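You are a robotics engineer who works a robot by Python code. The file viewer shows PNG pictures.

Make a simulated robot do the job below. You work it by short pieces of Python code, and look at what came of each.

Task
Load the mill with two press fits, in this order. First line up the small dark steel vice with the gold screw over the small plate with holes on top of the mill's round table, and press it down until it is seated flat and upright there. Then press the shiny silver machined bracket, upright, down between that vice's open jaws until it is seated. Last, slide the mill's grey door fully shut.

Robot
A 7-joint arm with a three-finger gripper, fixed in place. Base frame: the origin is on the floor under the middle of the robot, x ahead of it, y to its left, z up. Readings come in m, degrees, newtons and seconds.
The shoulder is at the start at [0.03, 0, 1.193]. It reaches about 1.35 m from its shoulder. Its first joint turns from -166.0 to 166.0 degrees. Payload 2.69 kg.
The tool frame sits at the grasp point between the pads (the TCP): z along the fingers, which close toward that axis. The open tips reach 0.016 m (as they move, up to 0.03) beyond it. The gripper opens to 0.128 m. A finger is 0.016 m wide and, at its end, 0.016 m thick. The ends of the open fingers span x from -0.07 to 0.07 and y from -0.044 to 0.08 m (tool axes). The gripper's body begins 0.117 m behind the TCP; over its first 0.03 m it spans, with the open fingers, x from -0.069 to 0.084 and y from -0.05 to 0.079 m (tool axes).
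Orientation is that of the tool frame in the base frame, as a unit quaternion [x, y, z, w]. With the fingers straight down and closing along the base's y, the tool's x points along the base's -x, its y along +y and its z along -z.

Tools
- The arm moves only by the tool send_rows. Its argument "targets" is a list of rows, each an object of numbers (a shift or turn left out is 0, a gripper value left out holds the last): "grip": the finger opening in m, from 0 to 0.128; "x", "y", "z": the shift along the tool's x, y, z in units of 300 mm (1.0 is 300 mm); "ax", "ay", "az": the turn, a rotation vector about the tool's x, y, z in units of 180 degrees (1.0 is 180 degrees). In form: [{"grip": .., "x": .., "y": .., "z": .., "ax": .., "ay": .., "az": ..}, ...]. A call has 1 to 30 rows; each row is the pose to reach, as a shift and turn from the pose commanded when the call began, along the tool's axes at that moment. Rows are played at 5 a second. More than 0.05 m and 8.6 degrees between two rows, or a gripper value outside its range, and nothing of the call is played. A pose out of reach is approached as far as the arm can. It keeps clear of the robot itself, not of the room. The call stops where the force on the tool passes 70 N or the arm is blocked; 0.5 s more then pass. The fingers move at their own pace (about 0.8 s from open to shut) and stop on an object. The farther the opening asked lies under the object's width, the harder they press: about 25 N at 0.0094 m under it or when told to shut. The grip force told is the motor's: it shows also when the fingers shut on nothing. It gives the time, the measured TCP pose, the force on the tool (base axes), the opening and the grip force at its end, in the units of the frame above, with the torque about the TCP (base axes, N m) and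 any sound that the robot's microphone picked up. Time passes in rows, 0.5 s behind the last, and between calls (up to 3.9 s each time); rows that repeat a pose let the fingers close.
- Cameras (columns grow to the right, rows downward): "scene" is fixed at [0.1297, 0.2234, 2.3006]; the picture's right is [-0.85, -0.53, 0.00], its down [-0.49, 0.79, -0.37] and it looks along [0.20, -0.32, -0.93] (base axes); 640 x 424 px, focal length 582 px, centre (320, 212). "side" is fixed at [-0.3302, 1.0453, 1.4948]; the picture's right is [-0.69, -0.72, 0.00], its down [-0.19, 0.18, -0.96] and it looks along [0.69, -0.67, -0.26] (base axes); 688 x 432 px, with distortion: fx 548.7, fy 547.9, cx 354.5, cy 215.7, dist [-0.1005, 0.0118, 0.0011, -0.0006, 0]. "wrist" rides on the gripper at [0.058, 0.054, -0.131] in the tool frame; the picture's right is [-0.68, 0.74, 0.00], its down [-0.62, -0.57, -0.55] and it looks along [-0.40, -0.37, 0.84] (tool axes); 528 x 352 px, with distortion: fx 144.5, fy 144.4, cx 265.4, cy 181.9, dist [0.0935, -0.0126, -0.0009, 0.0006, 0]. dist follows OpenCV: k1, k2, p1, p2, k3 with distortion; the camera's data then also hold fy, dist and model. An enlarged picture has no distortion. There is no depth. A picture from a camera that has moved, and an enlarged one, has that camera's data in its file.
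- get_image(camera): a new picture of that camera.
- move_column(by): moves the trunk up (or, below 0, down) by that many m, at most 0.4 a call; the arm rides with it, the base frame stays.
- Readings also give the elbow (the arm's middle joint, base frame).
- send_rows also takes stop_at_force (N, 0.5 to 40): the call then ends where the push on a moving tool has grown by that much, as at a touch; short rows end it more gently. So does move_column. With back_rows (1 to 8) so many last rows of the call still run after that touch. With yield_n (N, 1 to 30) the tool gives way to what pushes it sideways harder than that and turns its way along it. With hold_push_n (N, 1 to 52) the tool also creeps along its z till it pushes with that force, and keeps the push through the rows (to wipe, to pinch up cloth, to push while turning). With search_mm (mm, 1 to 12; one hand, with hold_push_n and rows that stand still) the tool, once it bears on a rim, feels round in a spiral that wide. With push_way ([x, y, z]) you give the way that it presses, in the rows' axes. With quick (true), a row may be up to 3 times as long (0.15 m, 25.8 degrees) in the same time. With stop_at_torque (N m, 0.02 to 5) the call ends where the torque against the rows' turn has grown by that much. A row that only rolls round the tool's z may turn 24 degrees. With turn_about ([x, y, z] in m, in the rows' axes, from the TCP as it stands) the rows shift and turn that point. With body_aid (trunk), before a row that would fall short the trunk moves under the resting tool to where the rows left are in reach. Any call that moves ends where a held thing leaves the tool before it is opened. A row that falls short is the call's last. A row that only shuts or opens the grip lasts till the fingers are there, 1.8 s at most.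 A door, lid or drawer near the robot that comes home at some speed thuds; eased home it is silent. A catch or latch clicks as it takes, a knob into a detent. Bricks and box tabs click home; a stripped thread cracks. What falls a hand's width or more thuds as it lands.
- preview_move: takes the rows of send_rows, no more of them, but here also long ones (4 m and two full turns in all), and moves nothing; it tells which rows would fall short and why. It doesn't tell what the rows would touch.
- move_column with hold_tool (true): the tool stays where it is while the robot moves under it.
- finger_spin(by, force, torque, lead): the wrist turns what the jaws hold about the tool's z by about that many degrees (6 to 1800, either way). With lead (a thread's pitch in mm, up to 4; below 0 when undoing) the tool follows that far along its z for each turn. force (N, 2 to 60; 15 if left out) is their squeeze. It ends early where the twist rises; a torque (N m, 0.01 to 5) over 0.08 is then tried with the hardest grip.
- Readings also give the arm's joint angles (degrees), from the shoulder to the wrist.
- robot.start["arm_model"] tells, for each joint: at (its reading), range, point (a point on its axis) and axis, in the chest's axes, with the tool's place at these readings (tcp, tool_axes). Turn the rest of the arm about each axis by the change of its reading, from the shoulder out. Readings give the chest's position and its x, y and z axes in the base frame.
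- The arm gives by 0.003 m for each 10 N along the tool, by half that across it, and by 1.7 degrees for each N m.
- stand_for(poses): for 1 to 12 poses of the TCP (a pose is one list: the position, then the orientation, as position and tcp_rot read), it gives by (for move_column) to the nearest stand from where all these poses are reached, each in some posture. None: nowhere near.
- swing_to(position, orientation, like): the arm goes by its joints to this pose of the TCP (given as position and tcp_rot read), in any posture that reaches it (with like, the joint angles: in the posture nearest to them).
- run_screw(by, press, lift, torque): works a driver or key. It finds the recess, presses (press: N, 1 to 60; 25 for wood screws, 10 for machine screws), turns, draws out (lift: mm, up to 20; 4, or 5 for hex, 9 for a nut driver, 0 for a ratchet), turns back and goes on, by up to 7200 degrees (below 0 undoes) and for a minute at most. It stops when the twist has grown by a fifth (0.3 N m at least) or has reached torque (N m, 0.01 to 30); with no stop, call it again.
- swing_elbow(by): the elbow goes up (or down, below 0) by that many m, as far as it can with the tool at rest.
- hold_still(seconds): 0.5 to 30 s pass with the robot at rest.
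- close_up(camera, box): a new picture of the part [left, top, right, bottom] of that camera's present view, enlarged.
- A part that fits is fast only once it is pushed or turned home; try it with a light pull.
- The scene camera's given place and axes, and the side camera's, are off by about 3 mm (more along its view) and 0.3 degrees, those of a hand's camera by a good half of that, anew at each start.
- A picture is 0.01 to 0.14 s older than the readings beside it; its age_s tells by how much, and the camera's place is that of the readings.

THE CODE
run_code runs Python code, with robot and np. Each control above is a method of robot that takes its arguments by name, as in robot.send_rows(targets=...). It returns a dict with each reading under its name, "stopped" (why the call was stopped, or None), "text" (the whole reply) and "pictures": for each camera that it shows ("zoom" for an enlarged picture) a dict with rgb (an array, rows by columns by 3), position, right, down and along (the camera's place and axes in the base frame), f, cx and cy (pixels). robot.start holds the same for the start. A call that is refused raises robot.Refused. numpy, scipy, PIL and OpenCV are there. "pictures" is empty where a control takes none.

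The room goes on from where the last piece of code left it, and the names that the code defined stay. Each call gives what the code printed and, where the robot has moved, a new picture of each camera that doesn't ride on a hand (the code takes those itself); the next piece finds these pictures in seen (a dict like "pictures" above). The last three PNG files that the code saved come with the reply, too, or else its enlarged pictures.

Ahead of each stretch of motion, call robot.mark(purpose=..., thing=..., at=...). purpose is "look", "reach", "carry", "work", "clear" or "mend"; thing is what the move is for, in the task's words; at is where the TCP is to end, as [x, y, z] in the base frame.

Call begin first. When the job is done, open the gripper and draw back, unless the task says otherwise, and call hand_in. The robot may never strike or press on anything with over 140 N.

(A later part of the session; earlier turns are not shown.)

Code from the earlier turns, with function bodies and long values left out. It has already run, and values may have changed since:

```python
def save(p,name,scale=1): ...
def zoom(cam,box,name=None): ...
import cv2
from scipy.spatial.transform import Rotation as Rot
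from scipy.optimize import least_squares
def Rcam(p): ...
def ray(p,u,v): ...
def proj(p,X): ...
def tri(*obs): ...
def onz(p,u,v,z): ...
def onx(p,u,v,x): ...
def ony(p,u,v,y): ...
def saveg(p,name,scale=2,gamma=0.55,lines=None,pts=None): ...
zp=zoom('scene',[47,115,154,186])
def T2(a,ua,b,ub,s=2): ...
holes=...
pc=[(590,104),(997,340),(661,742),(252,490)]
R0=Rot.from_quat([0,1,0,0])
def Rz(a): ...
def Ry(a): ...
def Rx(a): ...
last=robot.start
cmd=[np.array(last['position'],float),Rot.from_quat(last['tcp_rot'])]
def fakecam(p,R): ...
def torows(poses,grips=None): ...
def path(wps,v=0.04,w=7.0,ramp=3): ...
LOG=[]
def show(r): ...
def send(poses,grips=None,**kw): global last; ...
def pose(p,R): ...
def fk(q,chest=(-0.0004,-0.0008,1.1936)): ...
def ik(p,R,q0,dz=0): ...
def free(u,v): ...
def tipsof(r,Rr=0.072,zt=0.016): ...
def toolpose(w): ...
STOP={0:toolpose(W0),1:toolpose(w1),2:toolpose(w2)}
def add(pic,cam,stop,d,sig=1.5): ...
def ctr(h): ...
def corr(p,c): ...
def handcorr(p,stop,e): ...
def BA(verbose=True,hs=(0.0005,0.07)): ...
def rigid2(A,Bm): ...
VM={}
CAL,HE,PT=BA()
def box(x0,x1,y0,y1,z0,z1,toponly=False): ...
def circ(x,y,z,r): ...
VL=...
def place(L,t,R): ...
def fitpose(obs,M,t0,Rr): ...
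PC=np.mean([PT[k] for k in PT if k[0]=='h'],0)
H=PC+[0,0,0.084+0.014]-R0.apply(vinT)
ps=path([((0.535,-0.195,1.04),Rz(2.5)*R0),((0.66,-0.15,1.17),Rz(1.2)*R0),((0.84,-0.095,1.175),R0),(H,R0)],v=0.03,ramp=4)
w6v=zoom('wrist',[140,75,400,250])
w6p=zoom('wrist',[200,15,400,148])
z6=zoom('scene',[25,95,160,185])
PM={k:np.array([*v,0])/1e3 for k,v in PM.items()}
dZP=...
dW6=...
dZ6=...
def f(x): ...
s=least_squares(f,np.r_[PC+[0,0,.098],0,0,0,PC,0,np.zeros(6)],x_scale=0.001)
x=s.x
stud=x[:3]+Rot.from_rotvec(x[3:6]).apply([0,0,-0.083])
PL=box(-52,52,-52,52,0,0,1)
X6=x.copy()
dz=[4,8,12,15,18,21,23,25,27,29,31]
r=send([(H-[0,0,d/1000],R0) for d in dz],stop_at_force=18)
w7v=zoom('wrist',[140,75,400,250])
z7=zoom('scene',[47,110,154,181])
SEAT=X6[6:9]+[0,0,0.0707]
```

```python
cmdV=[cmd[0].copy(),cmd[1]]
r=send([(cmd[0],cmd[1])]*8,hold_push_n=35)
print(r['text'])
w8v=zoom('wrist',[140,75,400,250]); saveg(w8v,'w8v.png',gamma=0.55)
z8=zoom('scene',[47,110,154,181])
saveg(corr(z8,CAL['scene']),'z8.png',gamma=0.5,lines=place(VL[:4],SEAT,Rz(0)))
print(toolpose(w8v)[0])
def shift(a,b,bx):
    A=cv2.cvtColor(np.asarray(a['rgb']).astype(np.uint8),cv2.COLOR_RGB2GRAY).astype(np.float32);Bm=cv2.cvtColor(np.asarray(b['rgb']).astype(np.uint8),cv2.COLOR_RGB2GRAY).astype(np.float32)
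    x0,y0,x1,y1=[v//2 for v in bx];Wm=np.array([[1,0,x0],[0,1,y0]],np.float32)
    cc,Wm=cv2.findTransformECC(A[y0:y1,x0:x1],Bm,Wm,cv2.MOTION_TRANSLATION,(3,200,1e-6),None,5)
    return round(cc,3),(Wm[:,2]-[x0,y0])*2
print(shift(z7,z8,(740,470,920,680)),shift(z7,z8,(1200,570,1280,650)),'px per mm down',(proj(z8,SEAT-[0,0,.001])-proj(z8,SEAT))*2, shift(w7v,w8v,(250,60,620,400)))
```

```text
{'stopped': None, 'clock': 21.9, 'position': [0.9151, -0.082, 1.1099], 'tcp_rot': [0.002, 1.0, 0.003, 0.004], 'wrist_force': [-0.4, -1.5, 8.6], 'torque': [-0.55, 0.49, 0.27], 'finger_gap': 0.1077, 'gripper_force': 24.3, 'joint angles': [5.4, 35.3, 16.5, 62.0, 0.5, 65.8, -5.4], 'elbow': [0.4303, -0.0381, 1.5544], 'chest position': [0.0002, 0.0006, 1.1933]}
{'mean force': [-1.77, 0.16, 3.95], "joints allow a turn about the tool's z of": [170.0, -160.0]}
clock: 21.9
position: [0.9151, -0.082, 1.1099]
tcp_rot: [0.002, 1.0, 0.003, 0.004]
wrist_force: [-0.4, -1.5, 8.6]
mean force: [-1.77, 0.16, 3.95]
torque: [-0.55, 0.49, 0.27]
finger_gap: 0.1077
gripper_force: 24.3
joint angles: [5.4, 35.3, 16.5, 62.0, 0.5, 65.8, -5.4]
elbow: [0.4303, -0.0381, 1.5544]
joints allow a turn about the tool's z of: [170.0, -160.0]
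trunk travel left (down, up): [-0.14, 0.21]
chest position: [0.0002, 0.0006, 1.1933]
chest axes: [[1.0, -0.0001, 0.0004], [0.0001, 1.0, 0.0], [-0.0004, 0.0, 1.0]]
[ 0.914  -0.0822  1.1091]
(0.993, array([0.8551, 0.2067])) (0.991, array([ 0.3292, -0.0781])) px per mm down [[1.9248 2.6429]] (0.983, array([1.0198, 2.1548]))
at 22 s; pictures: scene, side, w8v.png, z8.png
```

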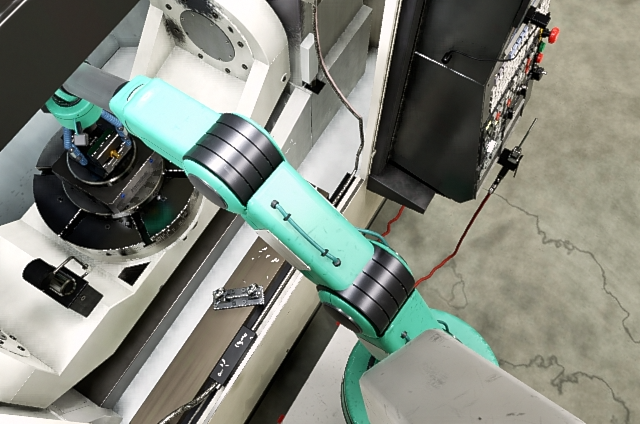

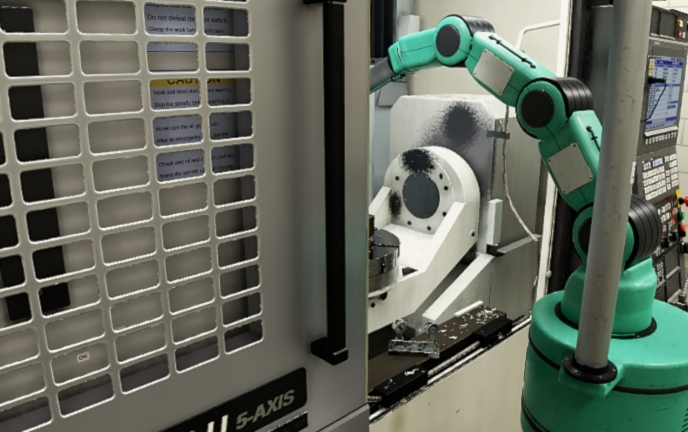

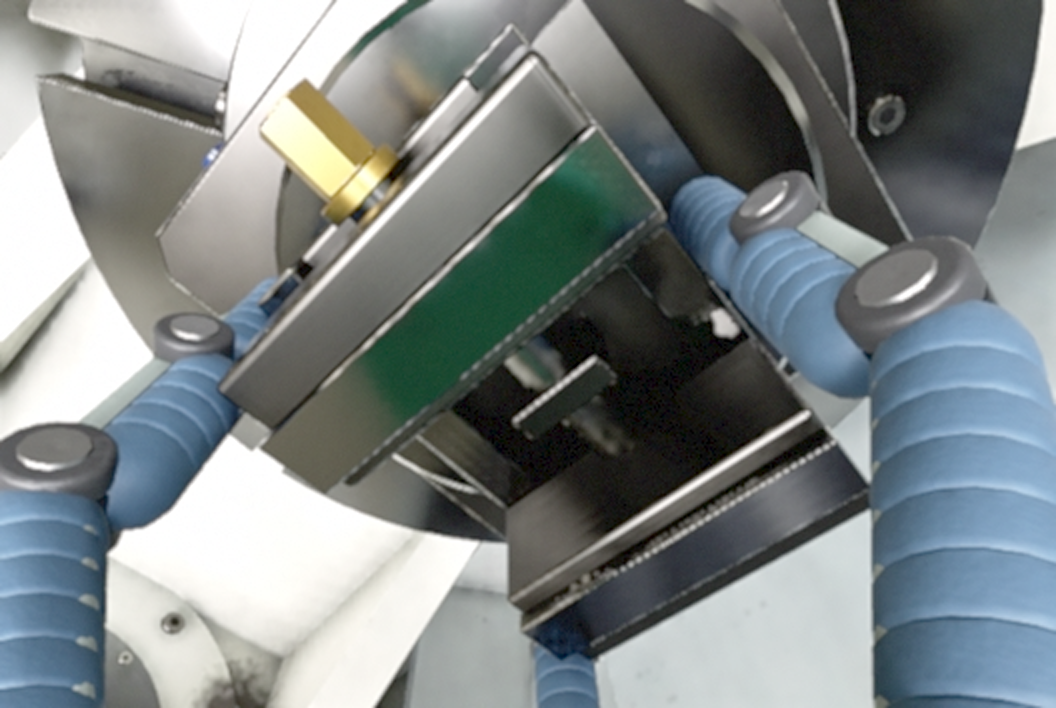

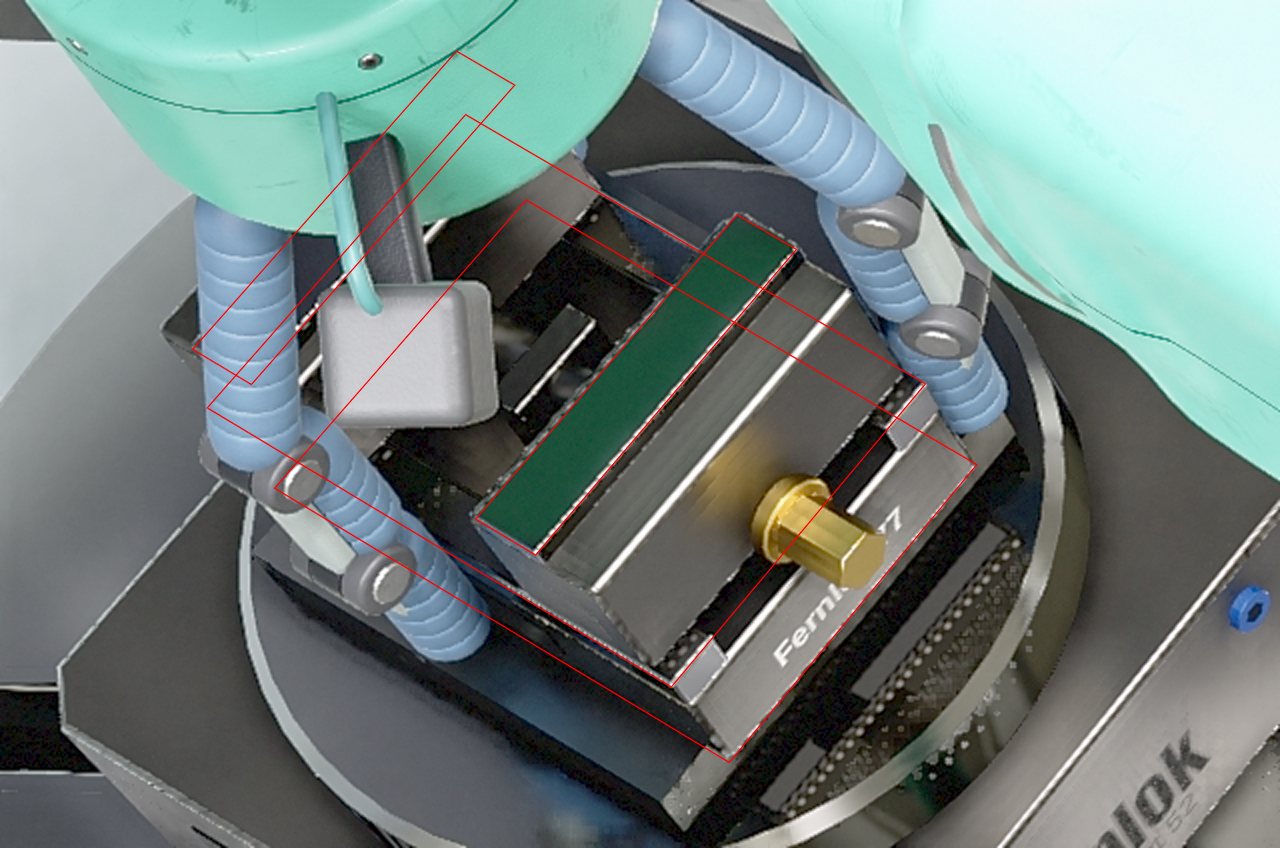

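```python
def rel(dl,**kw):
    global last
    r=robot.send_rows(targets=[{k:(float(v)/300 if k in 'xyz' else float(v)) for k,v in d.items()} for d in dl],**kw);last=r;LOG.append(r);print(r['text']);return r
r=rel([{'z':z} for z in (1.5,3,4.5,6,7.5,9,10,10)],stop_at_force=32)
w9v=zoom('wrist',[140,75,400,250]); saveg(w9v,'w9v.png',gamma=0.55)
z9=zoom('scene',[47,110,154,181])
saveg(corr(z9,CAL['scene']),'z9.png',gamma=0.5,lines=place(VL[:4],SEAT,Rz(0)))
print(toolpose(w9v)[0])
print(shift(z7,z9,(740,470,920,680)),shift(z7,z9,(1200,570,1280,650)), shift(w7v,w9v,(250,60,620,400)))
```

```text
clock: 23.7
position: [0.9152, -0.0811, 1.1091]
tcp_rot: [0.001, 1.0, 0.007, 0.006]
wrist_force: [-1.9, 1.8, 24.0]
torque: [0.14, 0.12, 0.07]
finger_gap: 0.1077
gripper_force: 24.3
joint angles: [5.5, 35.3, 16.6, 62.0, 1.0, 65.6, -5.8]
elbow: [0.4303, -0.0375, 1.5521]
joints allow a turn about the tool's z of: [170.0, -160.0]
trunk travel left (down, up): [-0.14, 0.21]
chest position: [-0.0011, 0.0007, 1.1933]
chest axes: [[1.0, -0.0001, 0.001], [0.0001, 1.0, -0.0001], [-0.001, 0.0001, 1.0]]
[ 0.9149 -0.0826  1.1082]
(0.993, array([0.7781, 0.0087])) (0.991, array([ 0.3352, -0.0505])) (0.966, array([1.8603, 3.0424]))
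at 24 s; pictures: scene, side, w9v.png, z9.png
```

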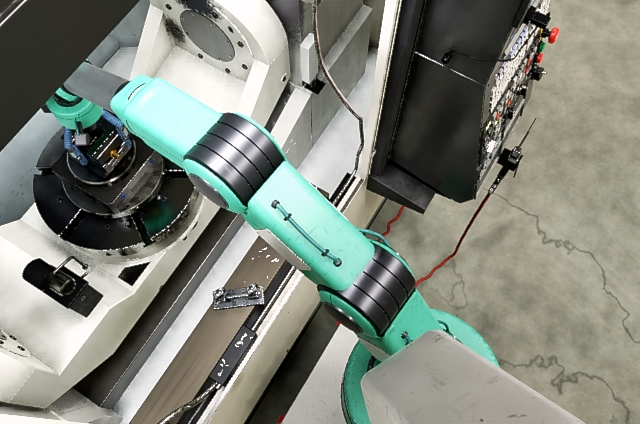

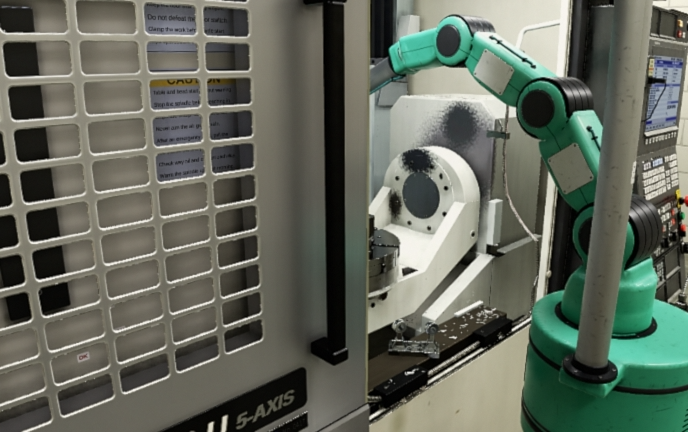

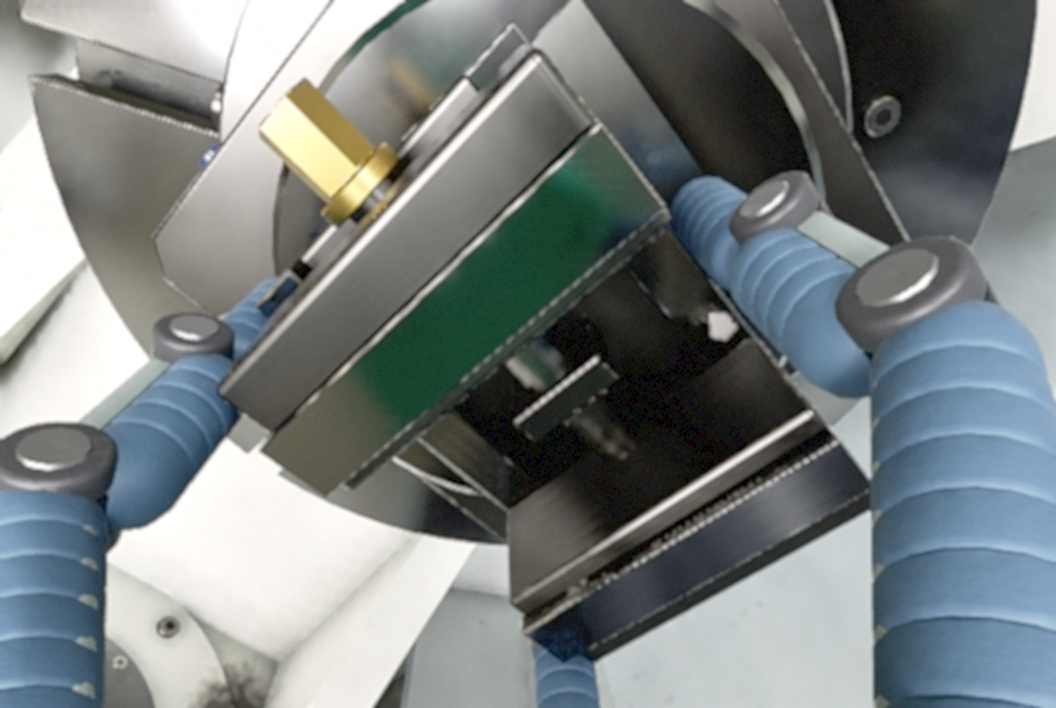

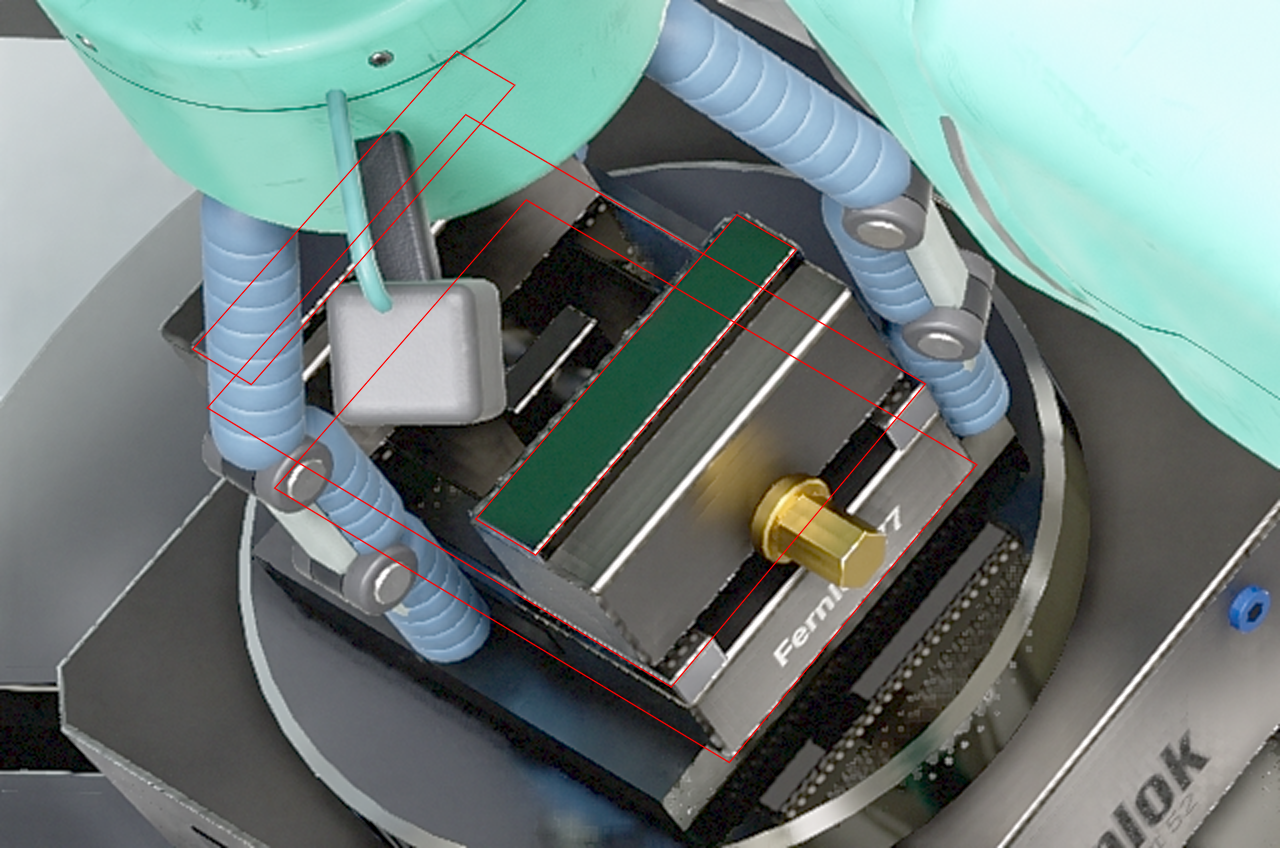

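```python
robot.mark(purpose='work',thing="light pull on the vice to check its fit",at=[H[0],H[1],1.110])
r=rel([{'z':-z} for z in (4,9,14,18,21,23,25,25,25)])
w10v=zoom('wrist',[140,75,400,250])
z10=zoom('scene',[47,110,154,181])
saveg(corr(z10,CAL['scene']),'z10.png',gamma=0.5,lines=place(VL[:4],SEAT,Rz(0)))
print(toolpose(w10v)[0])
print(shift(z7,z10,(740,470,920,680)),shift(z7,z10,(1200,570,1280,650)), shift(w7v,w10v,(250,60,620,400)))
```

```text
clock: 25.6
position: [0.915, -0.0806, 1.1095]
tcp_rot: [0.002, 1.0, 0.004, 0.004]
wrist_force: [6.7, -0.4, -16.0]
mean force: [3.68, -0.66, -13.41]
torque: [0.06, -0.11, 0.01]
finger_gap: 0.1077
gripper_force: 24.1
joint angles: [5.3, 35.0, 16.6, 62.2, 0.4, 65.7, -5.3]
elbow: [0.4305, -0.0371, 1.5539]
joints allow a turn about the tool's z of: [170.0, -160.0]
trunk travel left (down, up): [-0.14, 0.21]
chest position: [0.0007, -0.0007, 1.1935]
chest axes: [[1.0, -0.0001, -0.0009], [0.0001, 1.0, 0.0001], [0.0009, -0.0001, 1.0]]
[ 0.9145 -0.0811  1.1089]
(0.991, array([0.6867, 2.0002])) (0.99, array([ 0.3153, -0.067 ])) (0.982, array([0.4535, 2.5117]))
at 26 s; pictures: scene, side, z10.png
```

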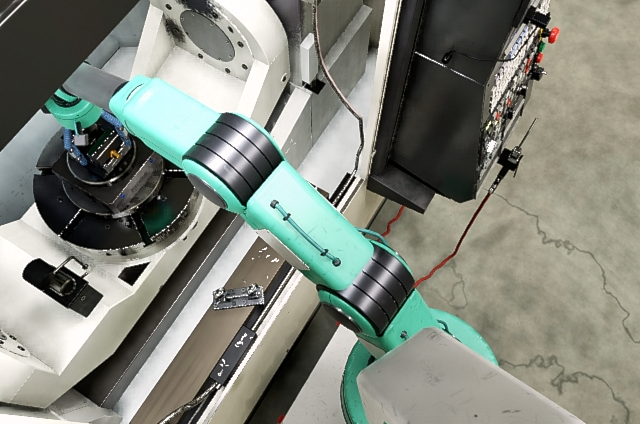

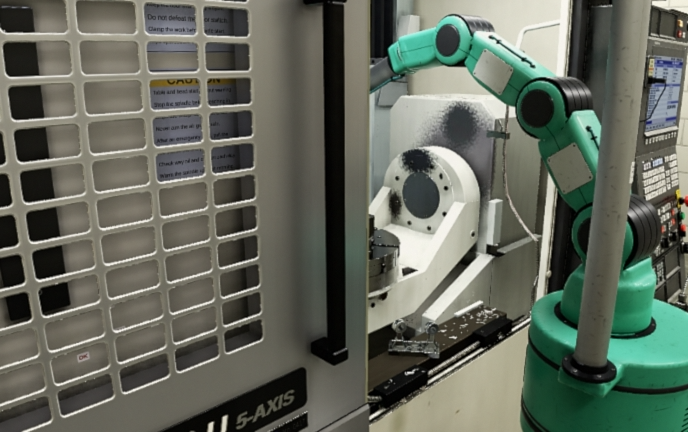

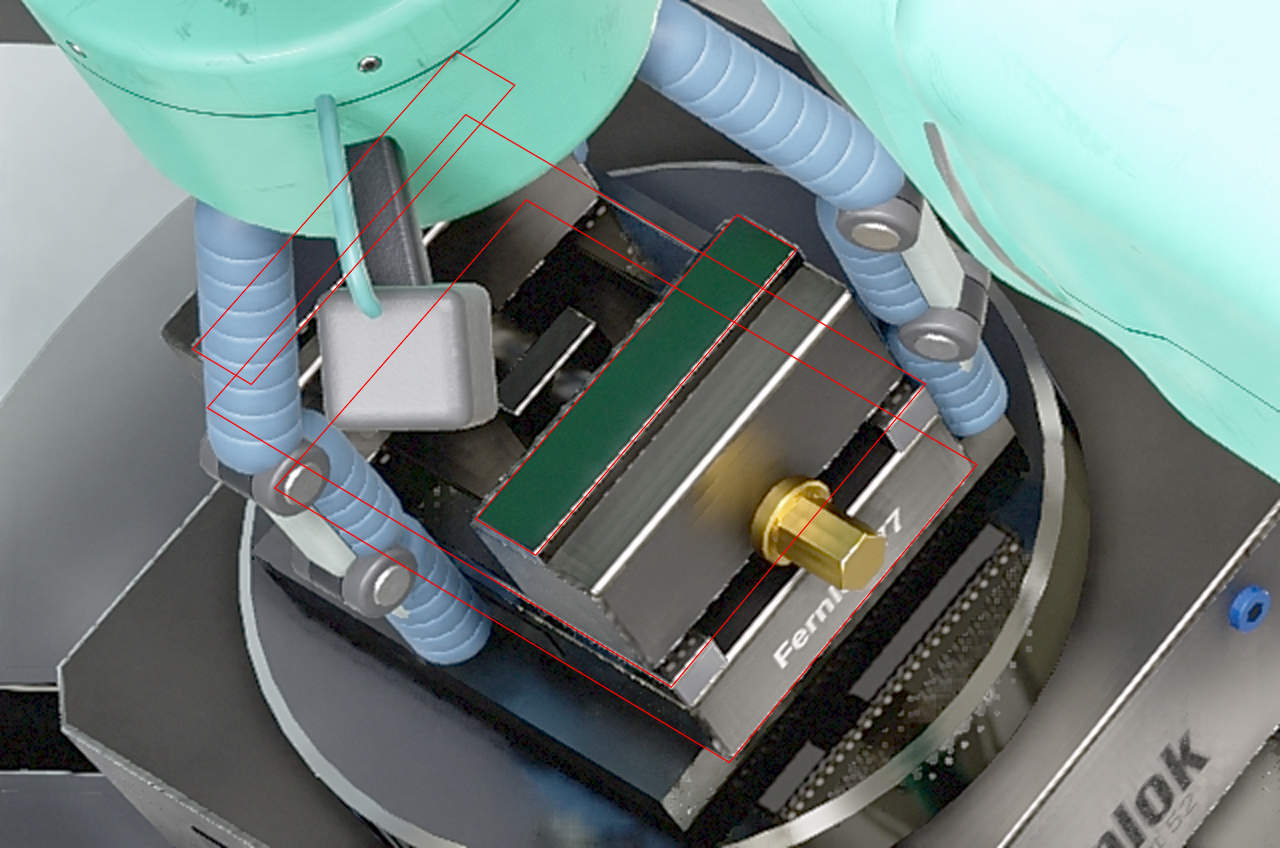

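```python
r=rel([{'z':-z} for z in (2,4,6,8,9,9,9,9)])
w11v=zoom('wrist',[140,75,400,250])
z11=zoom('scene',[47,110,154,181])
saveg(corr(z11,CAL['scene']),'z11.png',gamma=0.5,lines=place(VL[:4],SEAT,Rz(0)))
print(toolpose(w11v)[0])
print(shift(z7,z11,(740,470,920,680)),shift(z7,z11,(1200,570,1280,650)), shift(w7v,w11v,(250,60,620,400)))
```

```text
clock: 27.3
position: [0.9151, -0.0812, 1.1108]
tcp_rot: [0.002, 1.0, -0.001, 0.002]
wrist_force: [5.1, -0.8, -26.7]
mean force: [5.18, -0.09, -26.75]
torque: [-0.39, -0.27, 0.11]
finger_gap: 0.1077
gripper_force: 23.7
joint angles: [5.2, 35.0, 16.5, 62.1, -0.1, 66.1, -5.0]
elbow: [0.4308, -0.0376, 1.5554]
joints allow a turn about the tool's z of: [170.0, -160.0]
trunk travel left (down, up): [-0.14, 0.21]
chest position: [0.0016, -0.0003, 1.1934]
chest axes: [[1.0, -0.0001, -0.0015], [0.0001, 1.0, 0.0001], [0.0015, -0.0001, 1.0]]
[ 0.9142 -0.0827  1.1105]
(0.979, array([-2.95  , -3.1436])) (0.991, array([ 0.3477, -0.0487])) (0.986, array([0.659 , 2.6206]))
at 27 s; pictures: scene, side, z11.png
```

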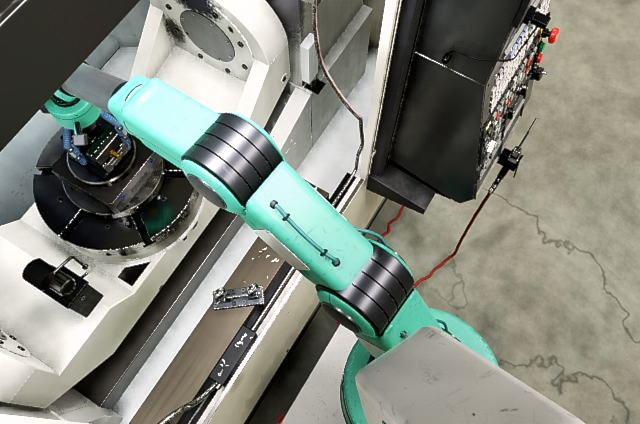

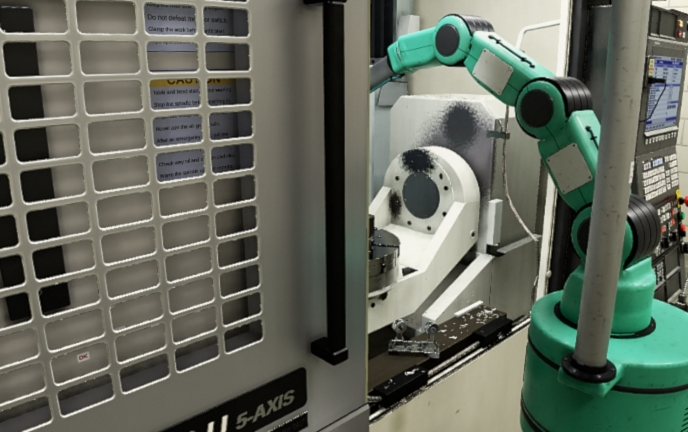

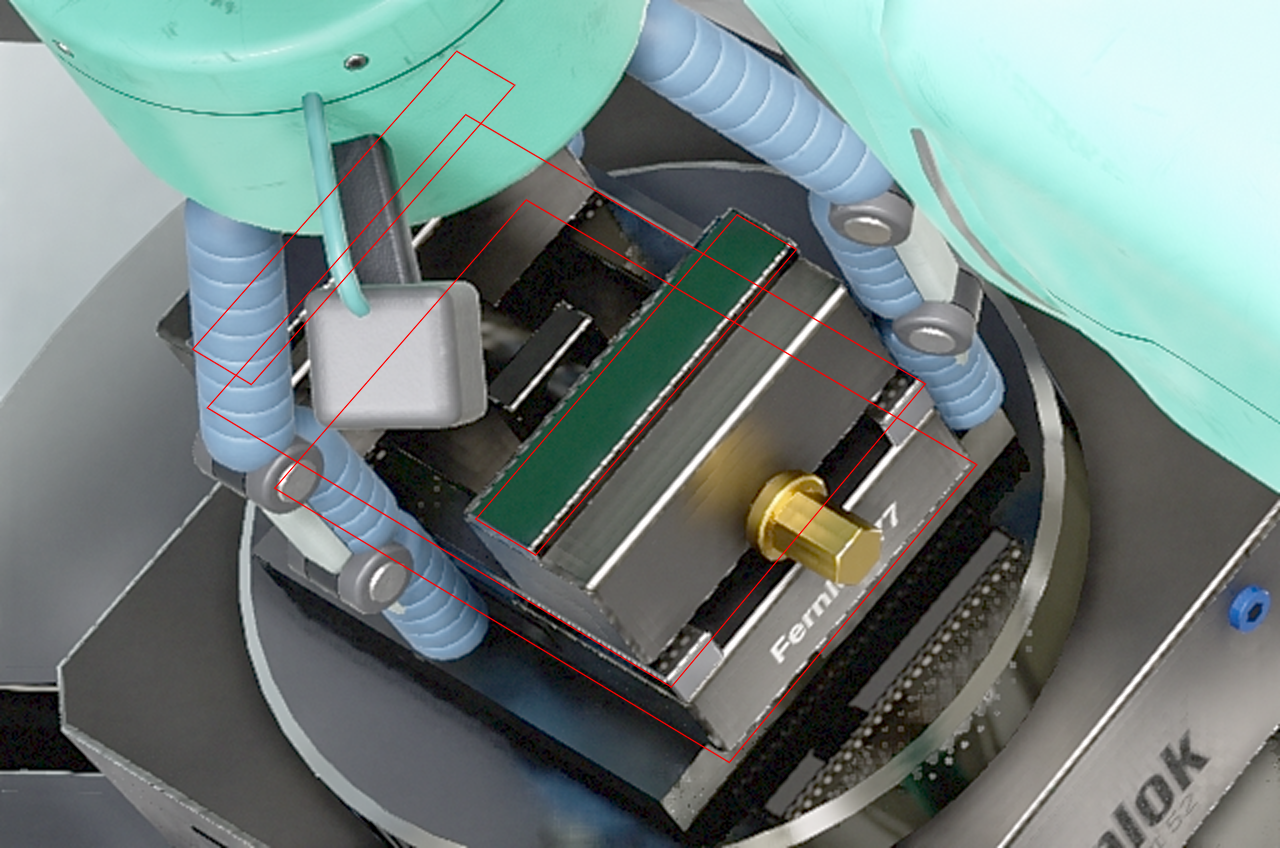

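```python
robot.mark(purpose='mend',thing="lift the vice clear to press it home again",at=[H[0],H[1],1.126])
r=rel([{'z':-z,'x':-0.6*min(1,z/6)} for z in (3,7,11,14,16)])
w12v=zoom('wrist',[140,75,400,250]); saveg(w12v,'w12v.png',gamma=0.55)
w12p=zoom('wrist',[200,15,400,148]); saveg(w12p,'w12p.png',gamma=0.55)
z12=zoom('scene',[47,110,154,181]); saveg(z12,'z12.png',gamma=0.5)
t,R=toolpose(w12v);print(t,(R*R0.inv()).as_rotvec(degrees=True),STOP[6][0],(STOP[6][1]*R0.inv()).as_rotvec(degrees=True))
```

```text
clock: 28.6
position: [0.9164, -0.0809, 1.1317]
tcp_rot: [0.003, 1.0, 0.0, 0.0]
wrist_force: [-0.2, -0.2, -25.4]
torque: [-0.39, -0.04, 0.01]
finger_gap: 0.1077
gripper_force: 24.2
joint angles: [5.2, 34.9, 15.6, 61.3, 0.0, 68.1, -4.9]
elbow: [0.4277, -0.0375, 1.5621]
joints allow a turn about the tool's z of: [170.0, -160.0]
trunk travel left (down, up): [-0.14, 0.21]
chest position: [0.0013, -0.0003, 1.1935]
chest axes: [[1.0, -0.0001, -0.0013], [0.0001, 1.0, 0.0001], [0.0013, -0.0001, 1.0]]
[ 0.9154 -0.0811  1.1309] [-0.023   0.0025 -0.0466] [ 0.9156 -0.0815  1.1359] [-0.0488  0.0059 -0.0692]
at 29 s; pictures: scene, side, w12v.png, w12p.png, z12.png
```

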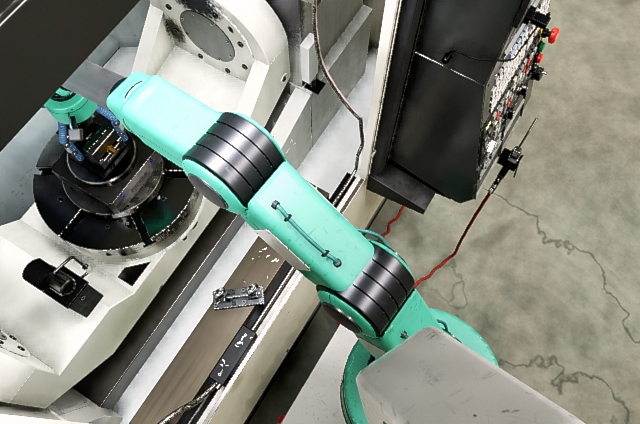

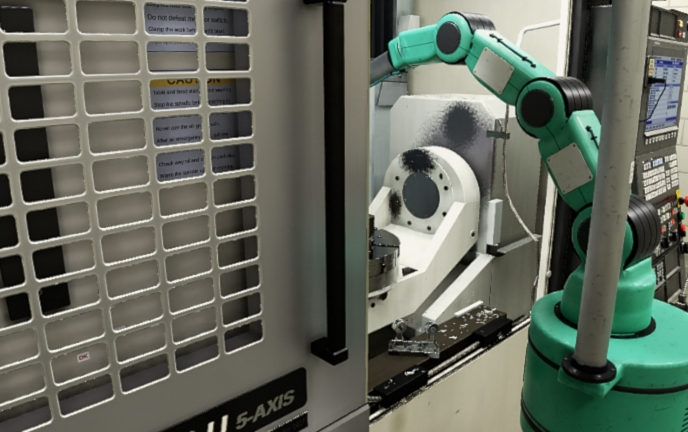

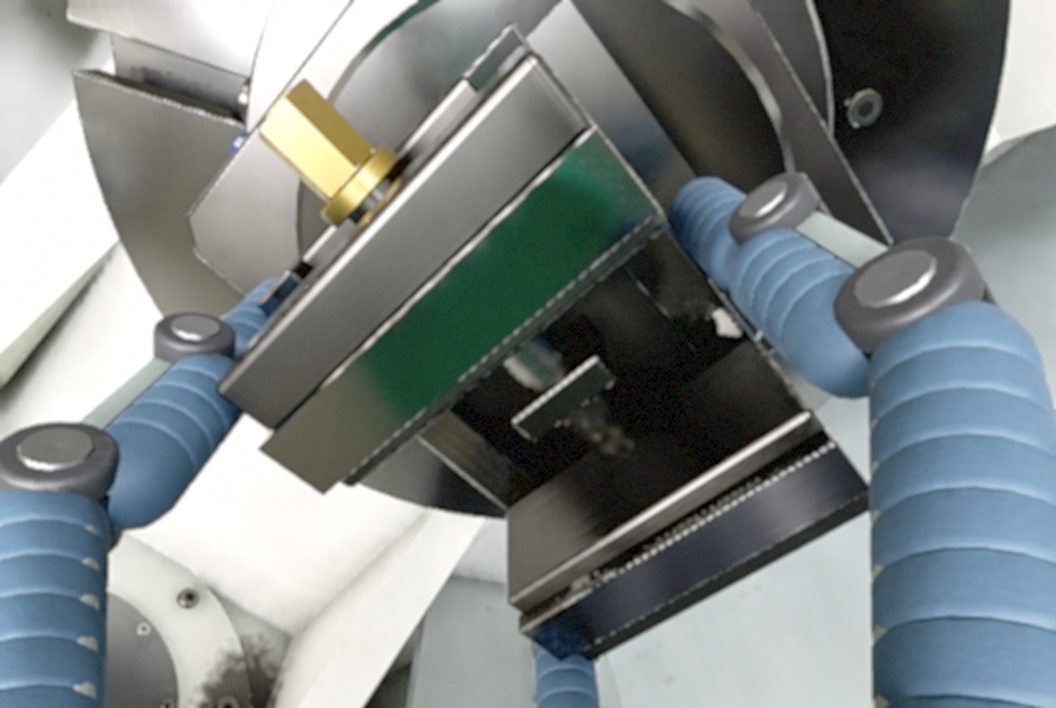

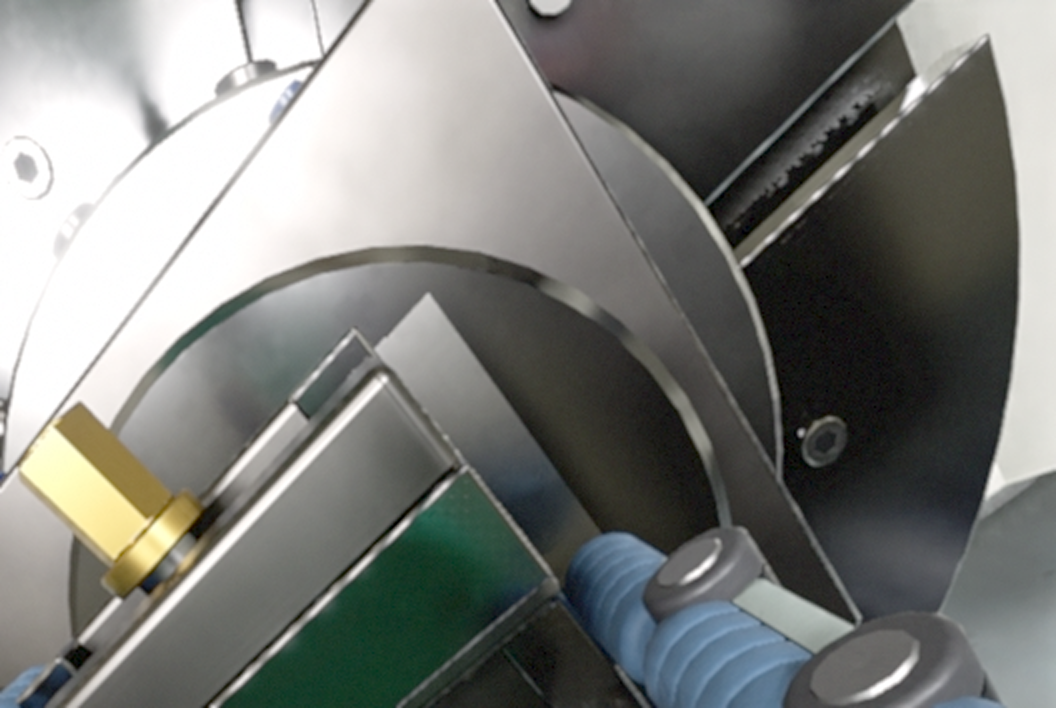

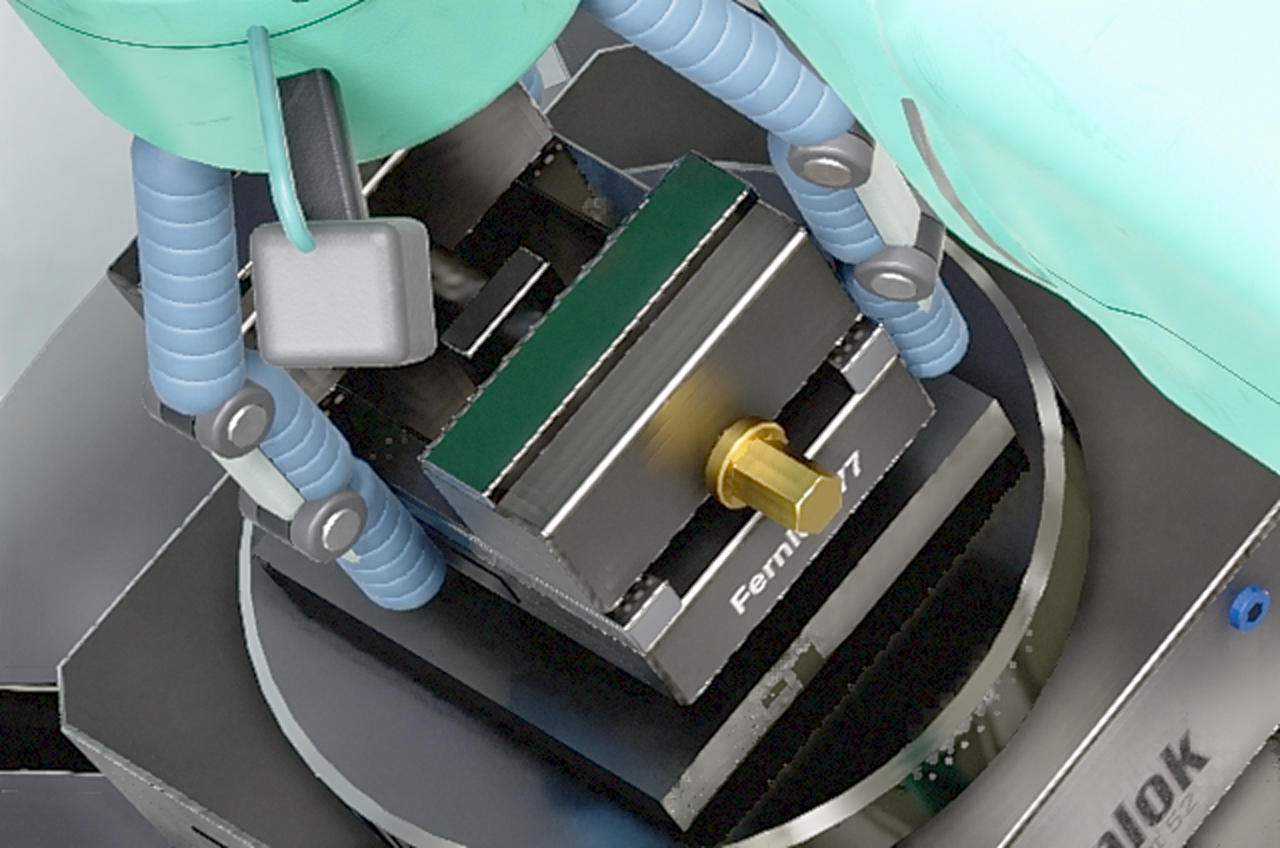

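```python
STOP[12]=toolpose(w12v)
dW={'farjaw pad +x+y':(868,488),'farjaw pad -x+y':(835,443),'farjaw pad -x-y':(521,628),'nearjaw pad +x+y':(656,211),'nearjaw pad -x+y':(591,126),'nearjaw pad +x-y':(323,494),'nearjaw pad -x-y':(260,448)}
dZ={'nearjaw pad +x+y':(428,462),'nearjaw pad -x+y':(489,498),'nearjaw pad +x-y':(693,151),'nearjaw pad -x-y':(753,187),'base bot -x+y':(688,707),'nearjaw -x+y':(547,538),'farjaw +x+y':(108,270)}
def f(x):
    Rv=Rot.from_rotvec(x[3:6]);Rp=Rz(np.degrees(x[9]));e=x[10:16]
    cw=lambda p:handcorr(corr(p,CAL['wrist']),12,e);cs=lambda p:corr(p,CAL['scene'])
    def rs(p,d,M,t,R): return (proj(p,R.apply([M[k] for k in d])+t)*2-np.array(list(d.values()))).ravel()
    return np.r_[rs(cw(w12v),dW,VM,x[:3],Rv)/2,rs(cs(z12),dZ,VM,x[:3],Rv)/1.5,rs(cs(zp),dZP,PM,x[6:9],Rp)/1.5,rs(cw(w12p),{'p-x+y':(429,291)},PM,x[6:9],Rp),e[:3]/0.001,np.degrees(e[3:])/0.1,(x[8]-PC[2])/0.001]
s=least_squares(f,X6,x_scale=0.001);x=s.x
print('vice',x[:3],np.degrees(x[3:6]),'plate',x[6:9]);off=(x[:3]+Rot.from_rotvec(x[3:6]).apply([0,0,-0.083])-x[6:9])*1000;print(off)
if np.abs(off[:2]).max()<1:
    robot.mark(purpose='work',thing="press the vice onto the plate with holes",at=[H[0],H[1],1.109])
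    ox,oy=off[0],-off[1]
    r=rel([{'z':z,'x':ox,'y':oy} for z in (3,7,11,15,19,23,27,31,35)],stop_at_force=30)
    if not r['stopped'] and r['position'][2]<1.112:
        r=rel([{'z':z,'ax':1.2*z/30/180,'ay':0.9*z/30/180} for z in (4,8,12,16,20,23,26,28,30,30,30,30)])
    w13v=zoom('wrist',[140,75,400,250]); saveg(w13v,'w13v.png',gamma=0.55)
    z13=zoom('scene',[47,110,154,181])
    saveg(corr(z13,CAL['scene']),'z13.png',gamma=0.5,lines=place(VL[:4],SEAT,Rz(0)))
    print(toolpose(w13v)[0])
    print(shift(z7,z13,(740,470,920,680)), shift(w7v,w13v,(250,60,620,400)))
```

```text
vice [ 0.9156 -0.0655  1.1695] [-0.2447 -0.082  -0.1844] plate [ 0.9147 -0.0652  1.0772]
[ 1.0976 -0.6197  9.329 ]
at 29 s; pictures: none, as the robot has not moved
```

```python
robot.mark(purpose='work',thing="press the vice onto the plate with holes",at=[H[0],H[1],1.109])
ox,oy=0.9,0.55
r=rel([{'z':z,'x':ox,'y':oy} for z in (2,5,9,13,17,21,25,29,33,35)],stop_at_force=30)
if not r['stopped'] and r['position'][2]<1.112:
    r=rel([{'z':z,'ax':1.2*z/30/180,'ay':0.9*z/30/180} for z in (4,8,12,16,20,23,26,28,30,30,30,30)])
w13v=zoom('wrist',[140,75,400,250]); saveg(w13v,'w13v.png',gamma=0.55)
z13=zoom('scene',[47,110,154,181])
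saveg(corr(z13,CAL['scene']),'z13.png',gamma=0.5,lines=place(VL[:4],SEAT,Rz(0)))
print(toolpose(w13v)[0])
print(shift(z7,z13,(740,470,920,680)), shift(w7v,w13v,(250,60,620,400)))
```

```text
clock: 30.9
position: [0.9148, -0.0796, 1.1084]
tcp_rot: [0.002, 1.0, 0.003, 0.003]
wrist_force: [-3.2, -0.1, 3.7]
torque: [0.33, -0.31, 0.32]
finger_gap: 0.1077
gripper_force: 24.4
joint angles: [5.2, 35.2, 16.6, 62.0, 0.3, 65.9, -5.2]
elbow: [0.4318, -0.0377, 1.5564]
joints allow a turn about the tool's z of: [170.0, -160.0]
trunk travel left (down, up): [-0.14, 0.21]
chest position: [0.0001, 0.0008, 1.1939]
chest axes: [[1.0, -0.0001, 0.0], [0.0001, 1.0, 0.0], [0.0, 0.0, 1.0]]
clock: 33.4
position: [0.9173, -0.0803, 1.0996]
tcp_rot: [-0.001, 1.0, 0.001, 0.0]
wrist_force: [-3.5, 0.2, 40.6]
mean force: [-1.28, 0.18, 36.5]
torque: [-0.07, 1.55, -0.09]
finger_gap: 0.1077
gripper_force: 24.5
joint angles: [5.2, 36.2, 16.6, 61.4, 0.0, 65.9, -5.3]
elbow: [0.4381, -0.0377, 1.5456]
joints allow a turn about the tool's z of: [170.0, -160.0]
trunk travel left (down, up): [-0.14, 0.21]
chest position: [-0.0027, -0.0004, 1.1944]
chest axes: [[1.0, -0.0001, 0.0015], [0.0001, 1.0, -0.0001], [-0.0015, 0.0001, 1.0]]
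[ 0.9172 -0.0806  1.0992]
(0.99, array([-1.3181,  1.9661])) (0.938, array([-15.7266,   9.0941]))
at 33 s; pictures: scene, side, w13v.png, z13.png
```

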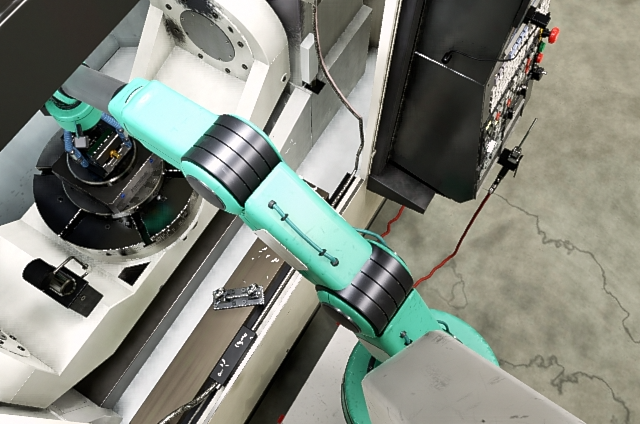

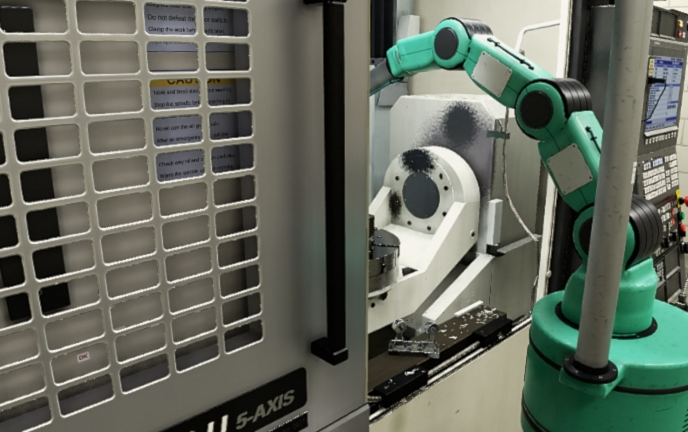

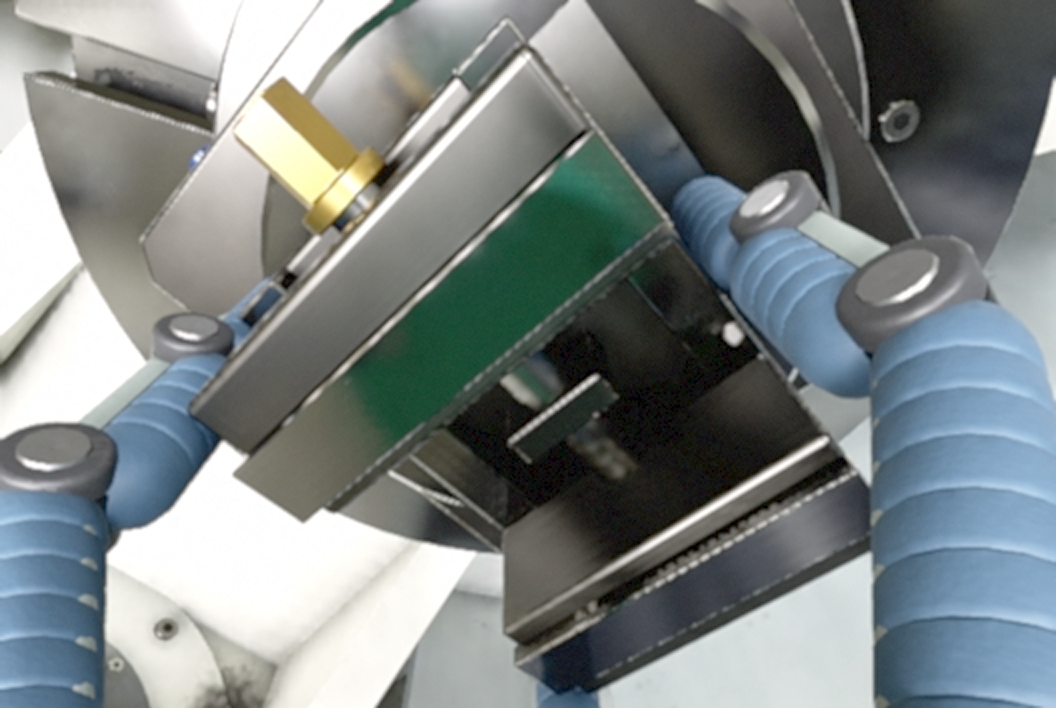

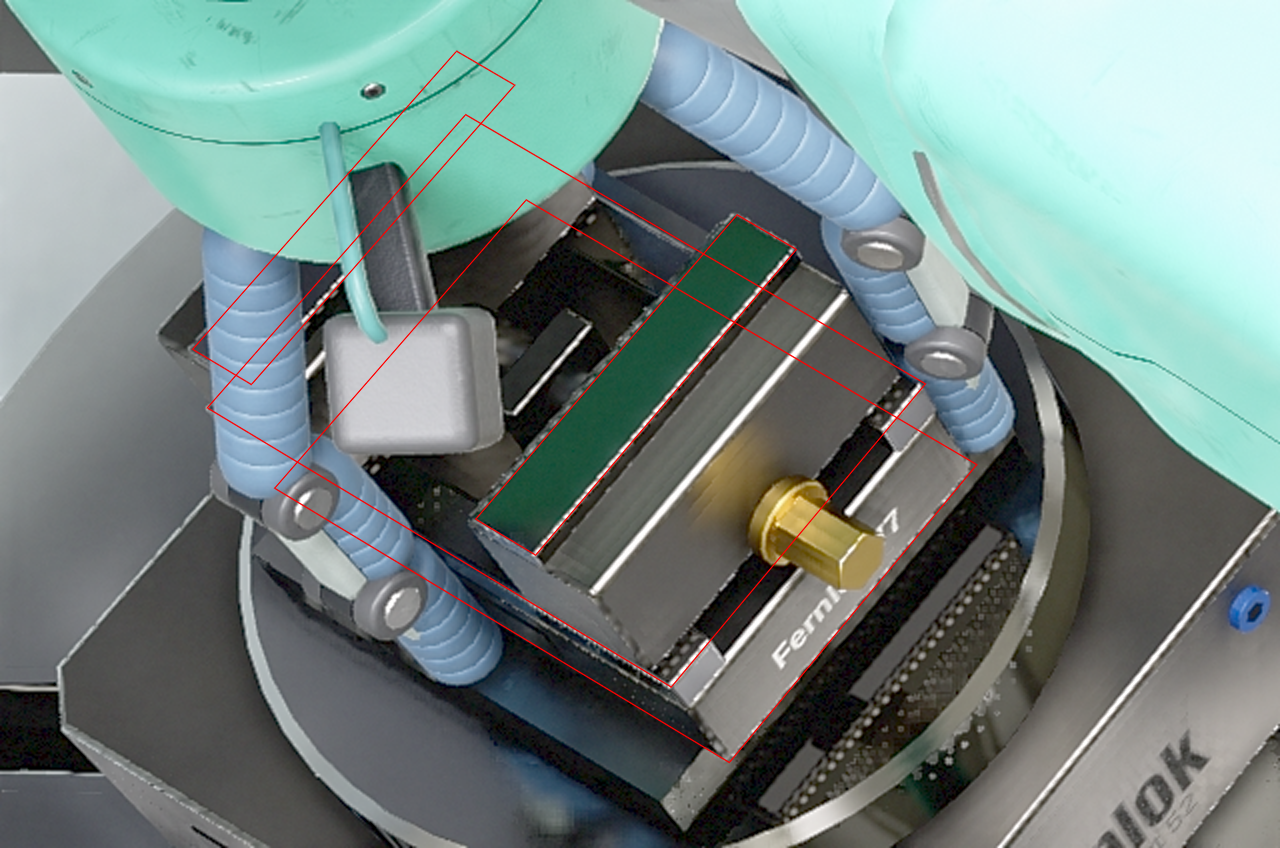

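```python
robot.mark(purpose='work',thing="light pull on the vice to check its fit",at=[H[0],H[1],1.101])
r=rel([{'z':-z,'ax':-1.2*z/22/180,'ay':-0.9*z/22/180} for z in (5,11,17,20,22,22)])
z14=zoom('scene',[47,110,154,181]);print(shift(z7,z14,(740,470,920,680)))
f0=r['wrist_force'][2]
r=rel([{'z':-z} for z in (2,4,6,8,10,11.5,13,14.5,16,17,18)],stop_at_force=float(min(40,f0+29)))
w15v=zoom('wrist',[140,75,400,250]); saveg(w15v,'w15v.png',gamma=0.55)
z15=zoom('scene',[47,110,154,181])
saveg(corr(z15,CAL['scene']),'z15.png',gamma=0.5,lines=place(VL[:4],SEAT,Rz(0)))
print(toolpose(w15v)[0])
print(shift(z7,z15,(740,470,920,680)), shift(w13v,w15v,(250,60,620,400)))
```

```text
clock: 34.7
position: [0.9169, -0.0799, 1.0998]
tcp_rot: [0.0, 1.0, 0.001, 0.0]
wrist_force: [0.0, 2.5, 3.2]
torque: [1.1, 0.16, 0.15]
finger_gap: 0.1077
gripper_force: 23.4
joint angles: [5.2, 35.7, 16.8, 61.8, 0.0, 65.7, -5.2]
elbow: [0.4339, -0.0357, 1.5497]
joints allow a turn about the tool's z of: [170.0, -160.0]
trunk travel left (down, up): [-0.14, 0.21]
chest position: [0.0002, -0.0, 1.193]
chest axes: [[1.0, -0.0001, -0.0003], [0.0001, 1.0, 0.0], [0.0003, 0.0, 1.0]]
(0.989, array([-1.1825,  4.148 ]))
clock: 37.2
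position: [0.9147, -0.0793, 1.1016]
tcp_rot: [0.0, 1.0, 0.001, 0.0]
wrist_force: [5.2, -0.5, -26.4]
torque: [-0.47, -0.23, -0.2]
finger_gap: 0.1076
gripper_force: 22.5
joint angles: [5.2, 35.3, 16.9, 62.1, 0.0, 65.5, -5.1]
elbow: [0.433, -0.0369, 1.5503]
joints allow a turn about the tool's z of: [170.0, -160.0]
trunk travel left (down, up): [-0.14, 0.21]
chest position: [0.0016, -0.0002, 1.1936]
chest axes: [[1.0, -0.0001, -0.0017], [0.0001, 1.0, 0.0001], [0.0017, -0.0001, 1.0]]
[ 0.9163 -0.0815  1.1006]
(0.991, array([-1.4865,  2.6401])) (0.994, array([1.3959, 1.6894]))
at 37 s; pictures: scene, side, w15v.png, z15.png
```

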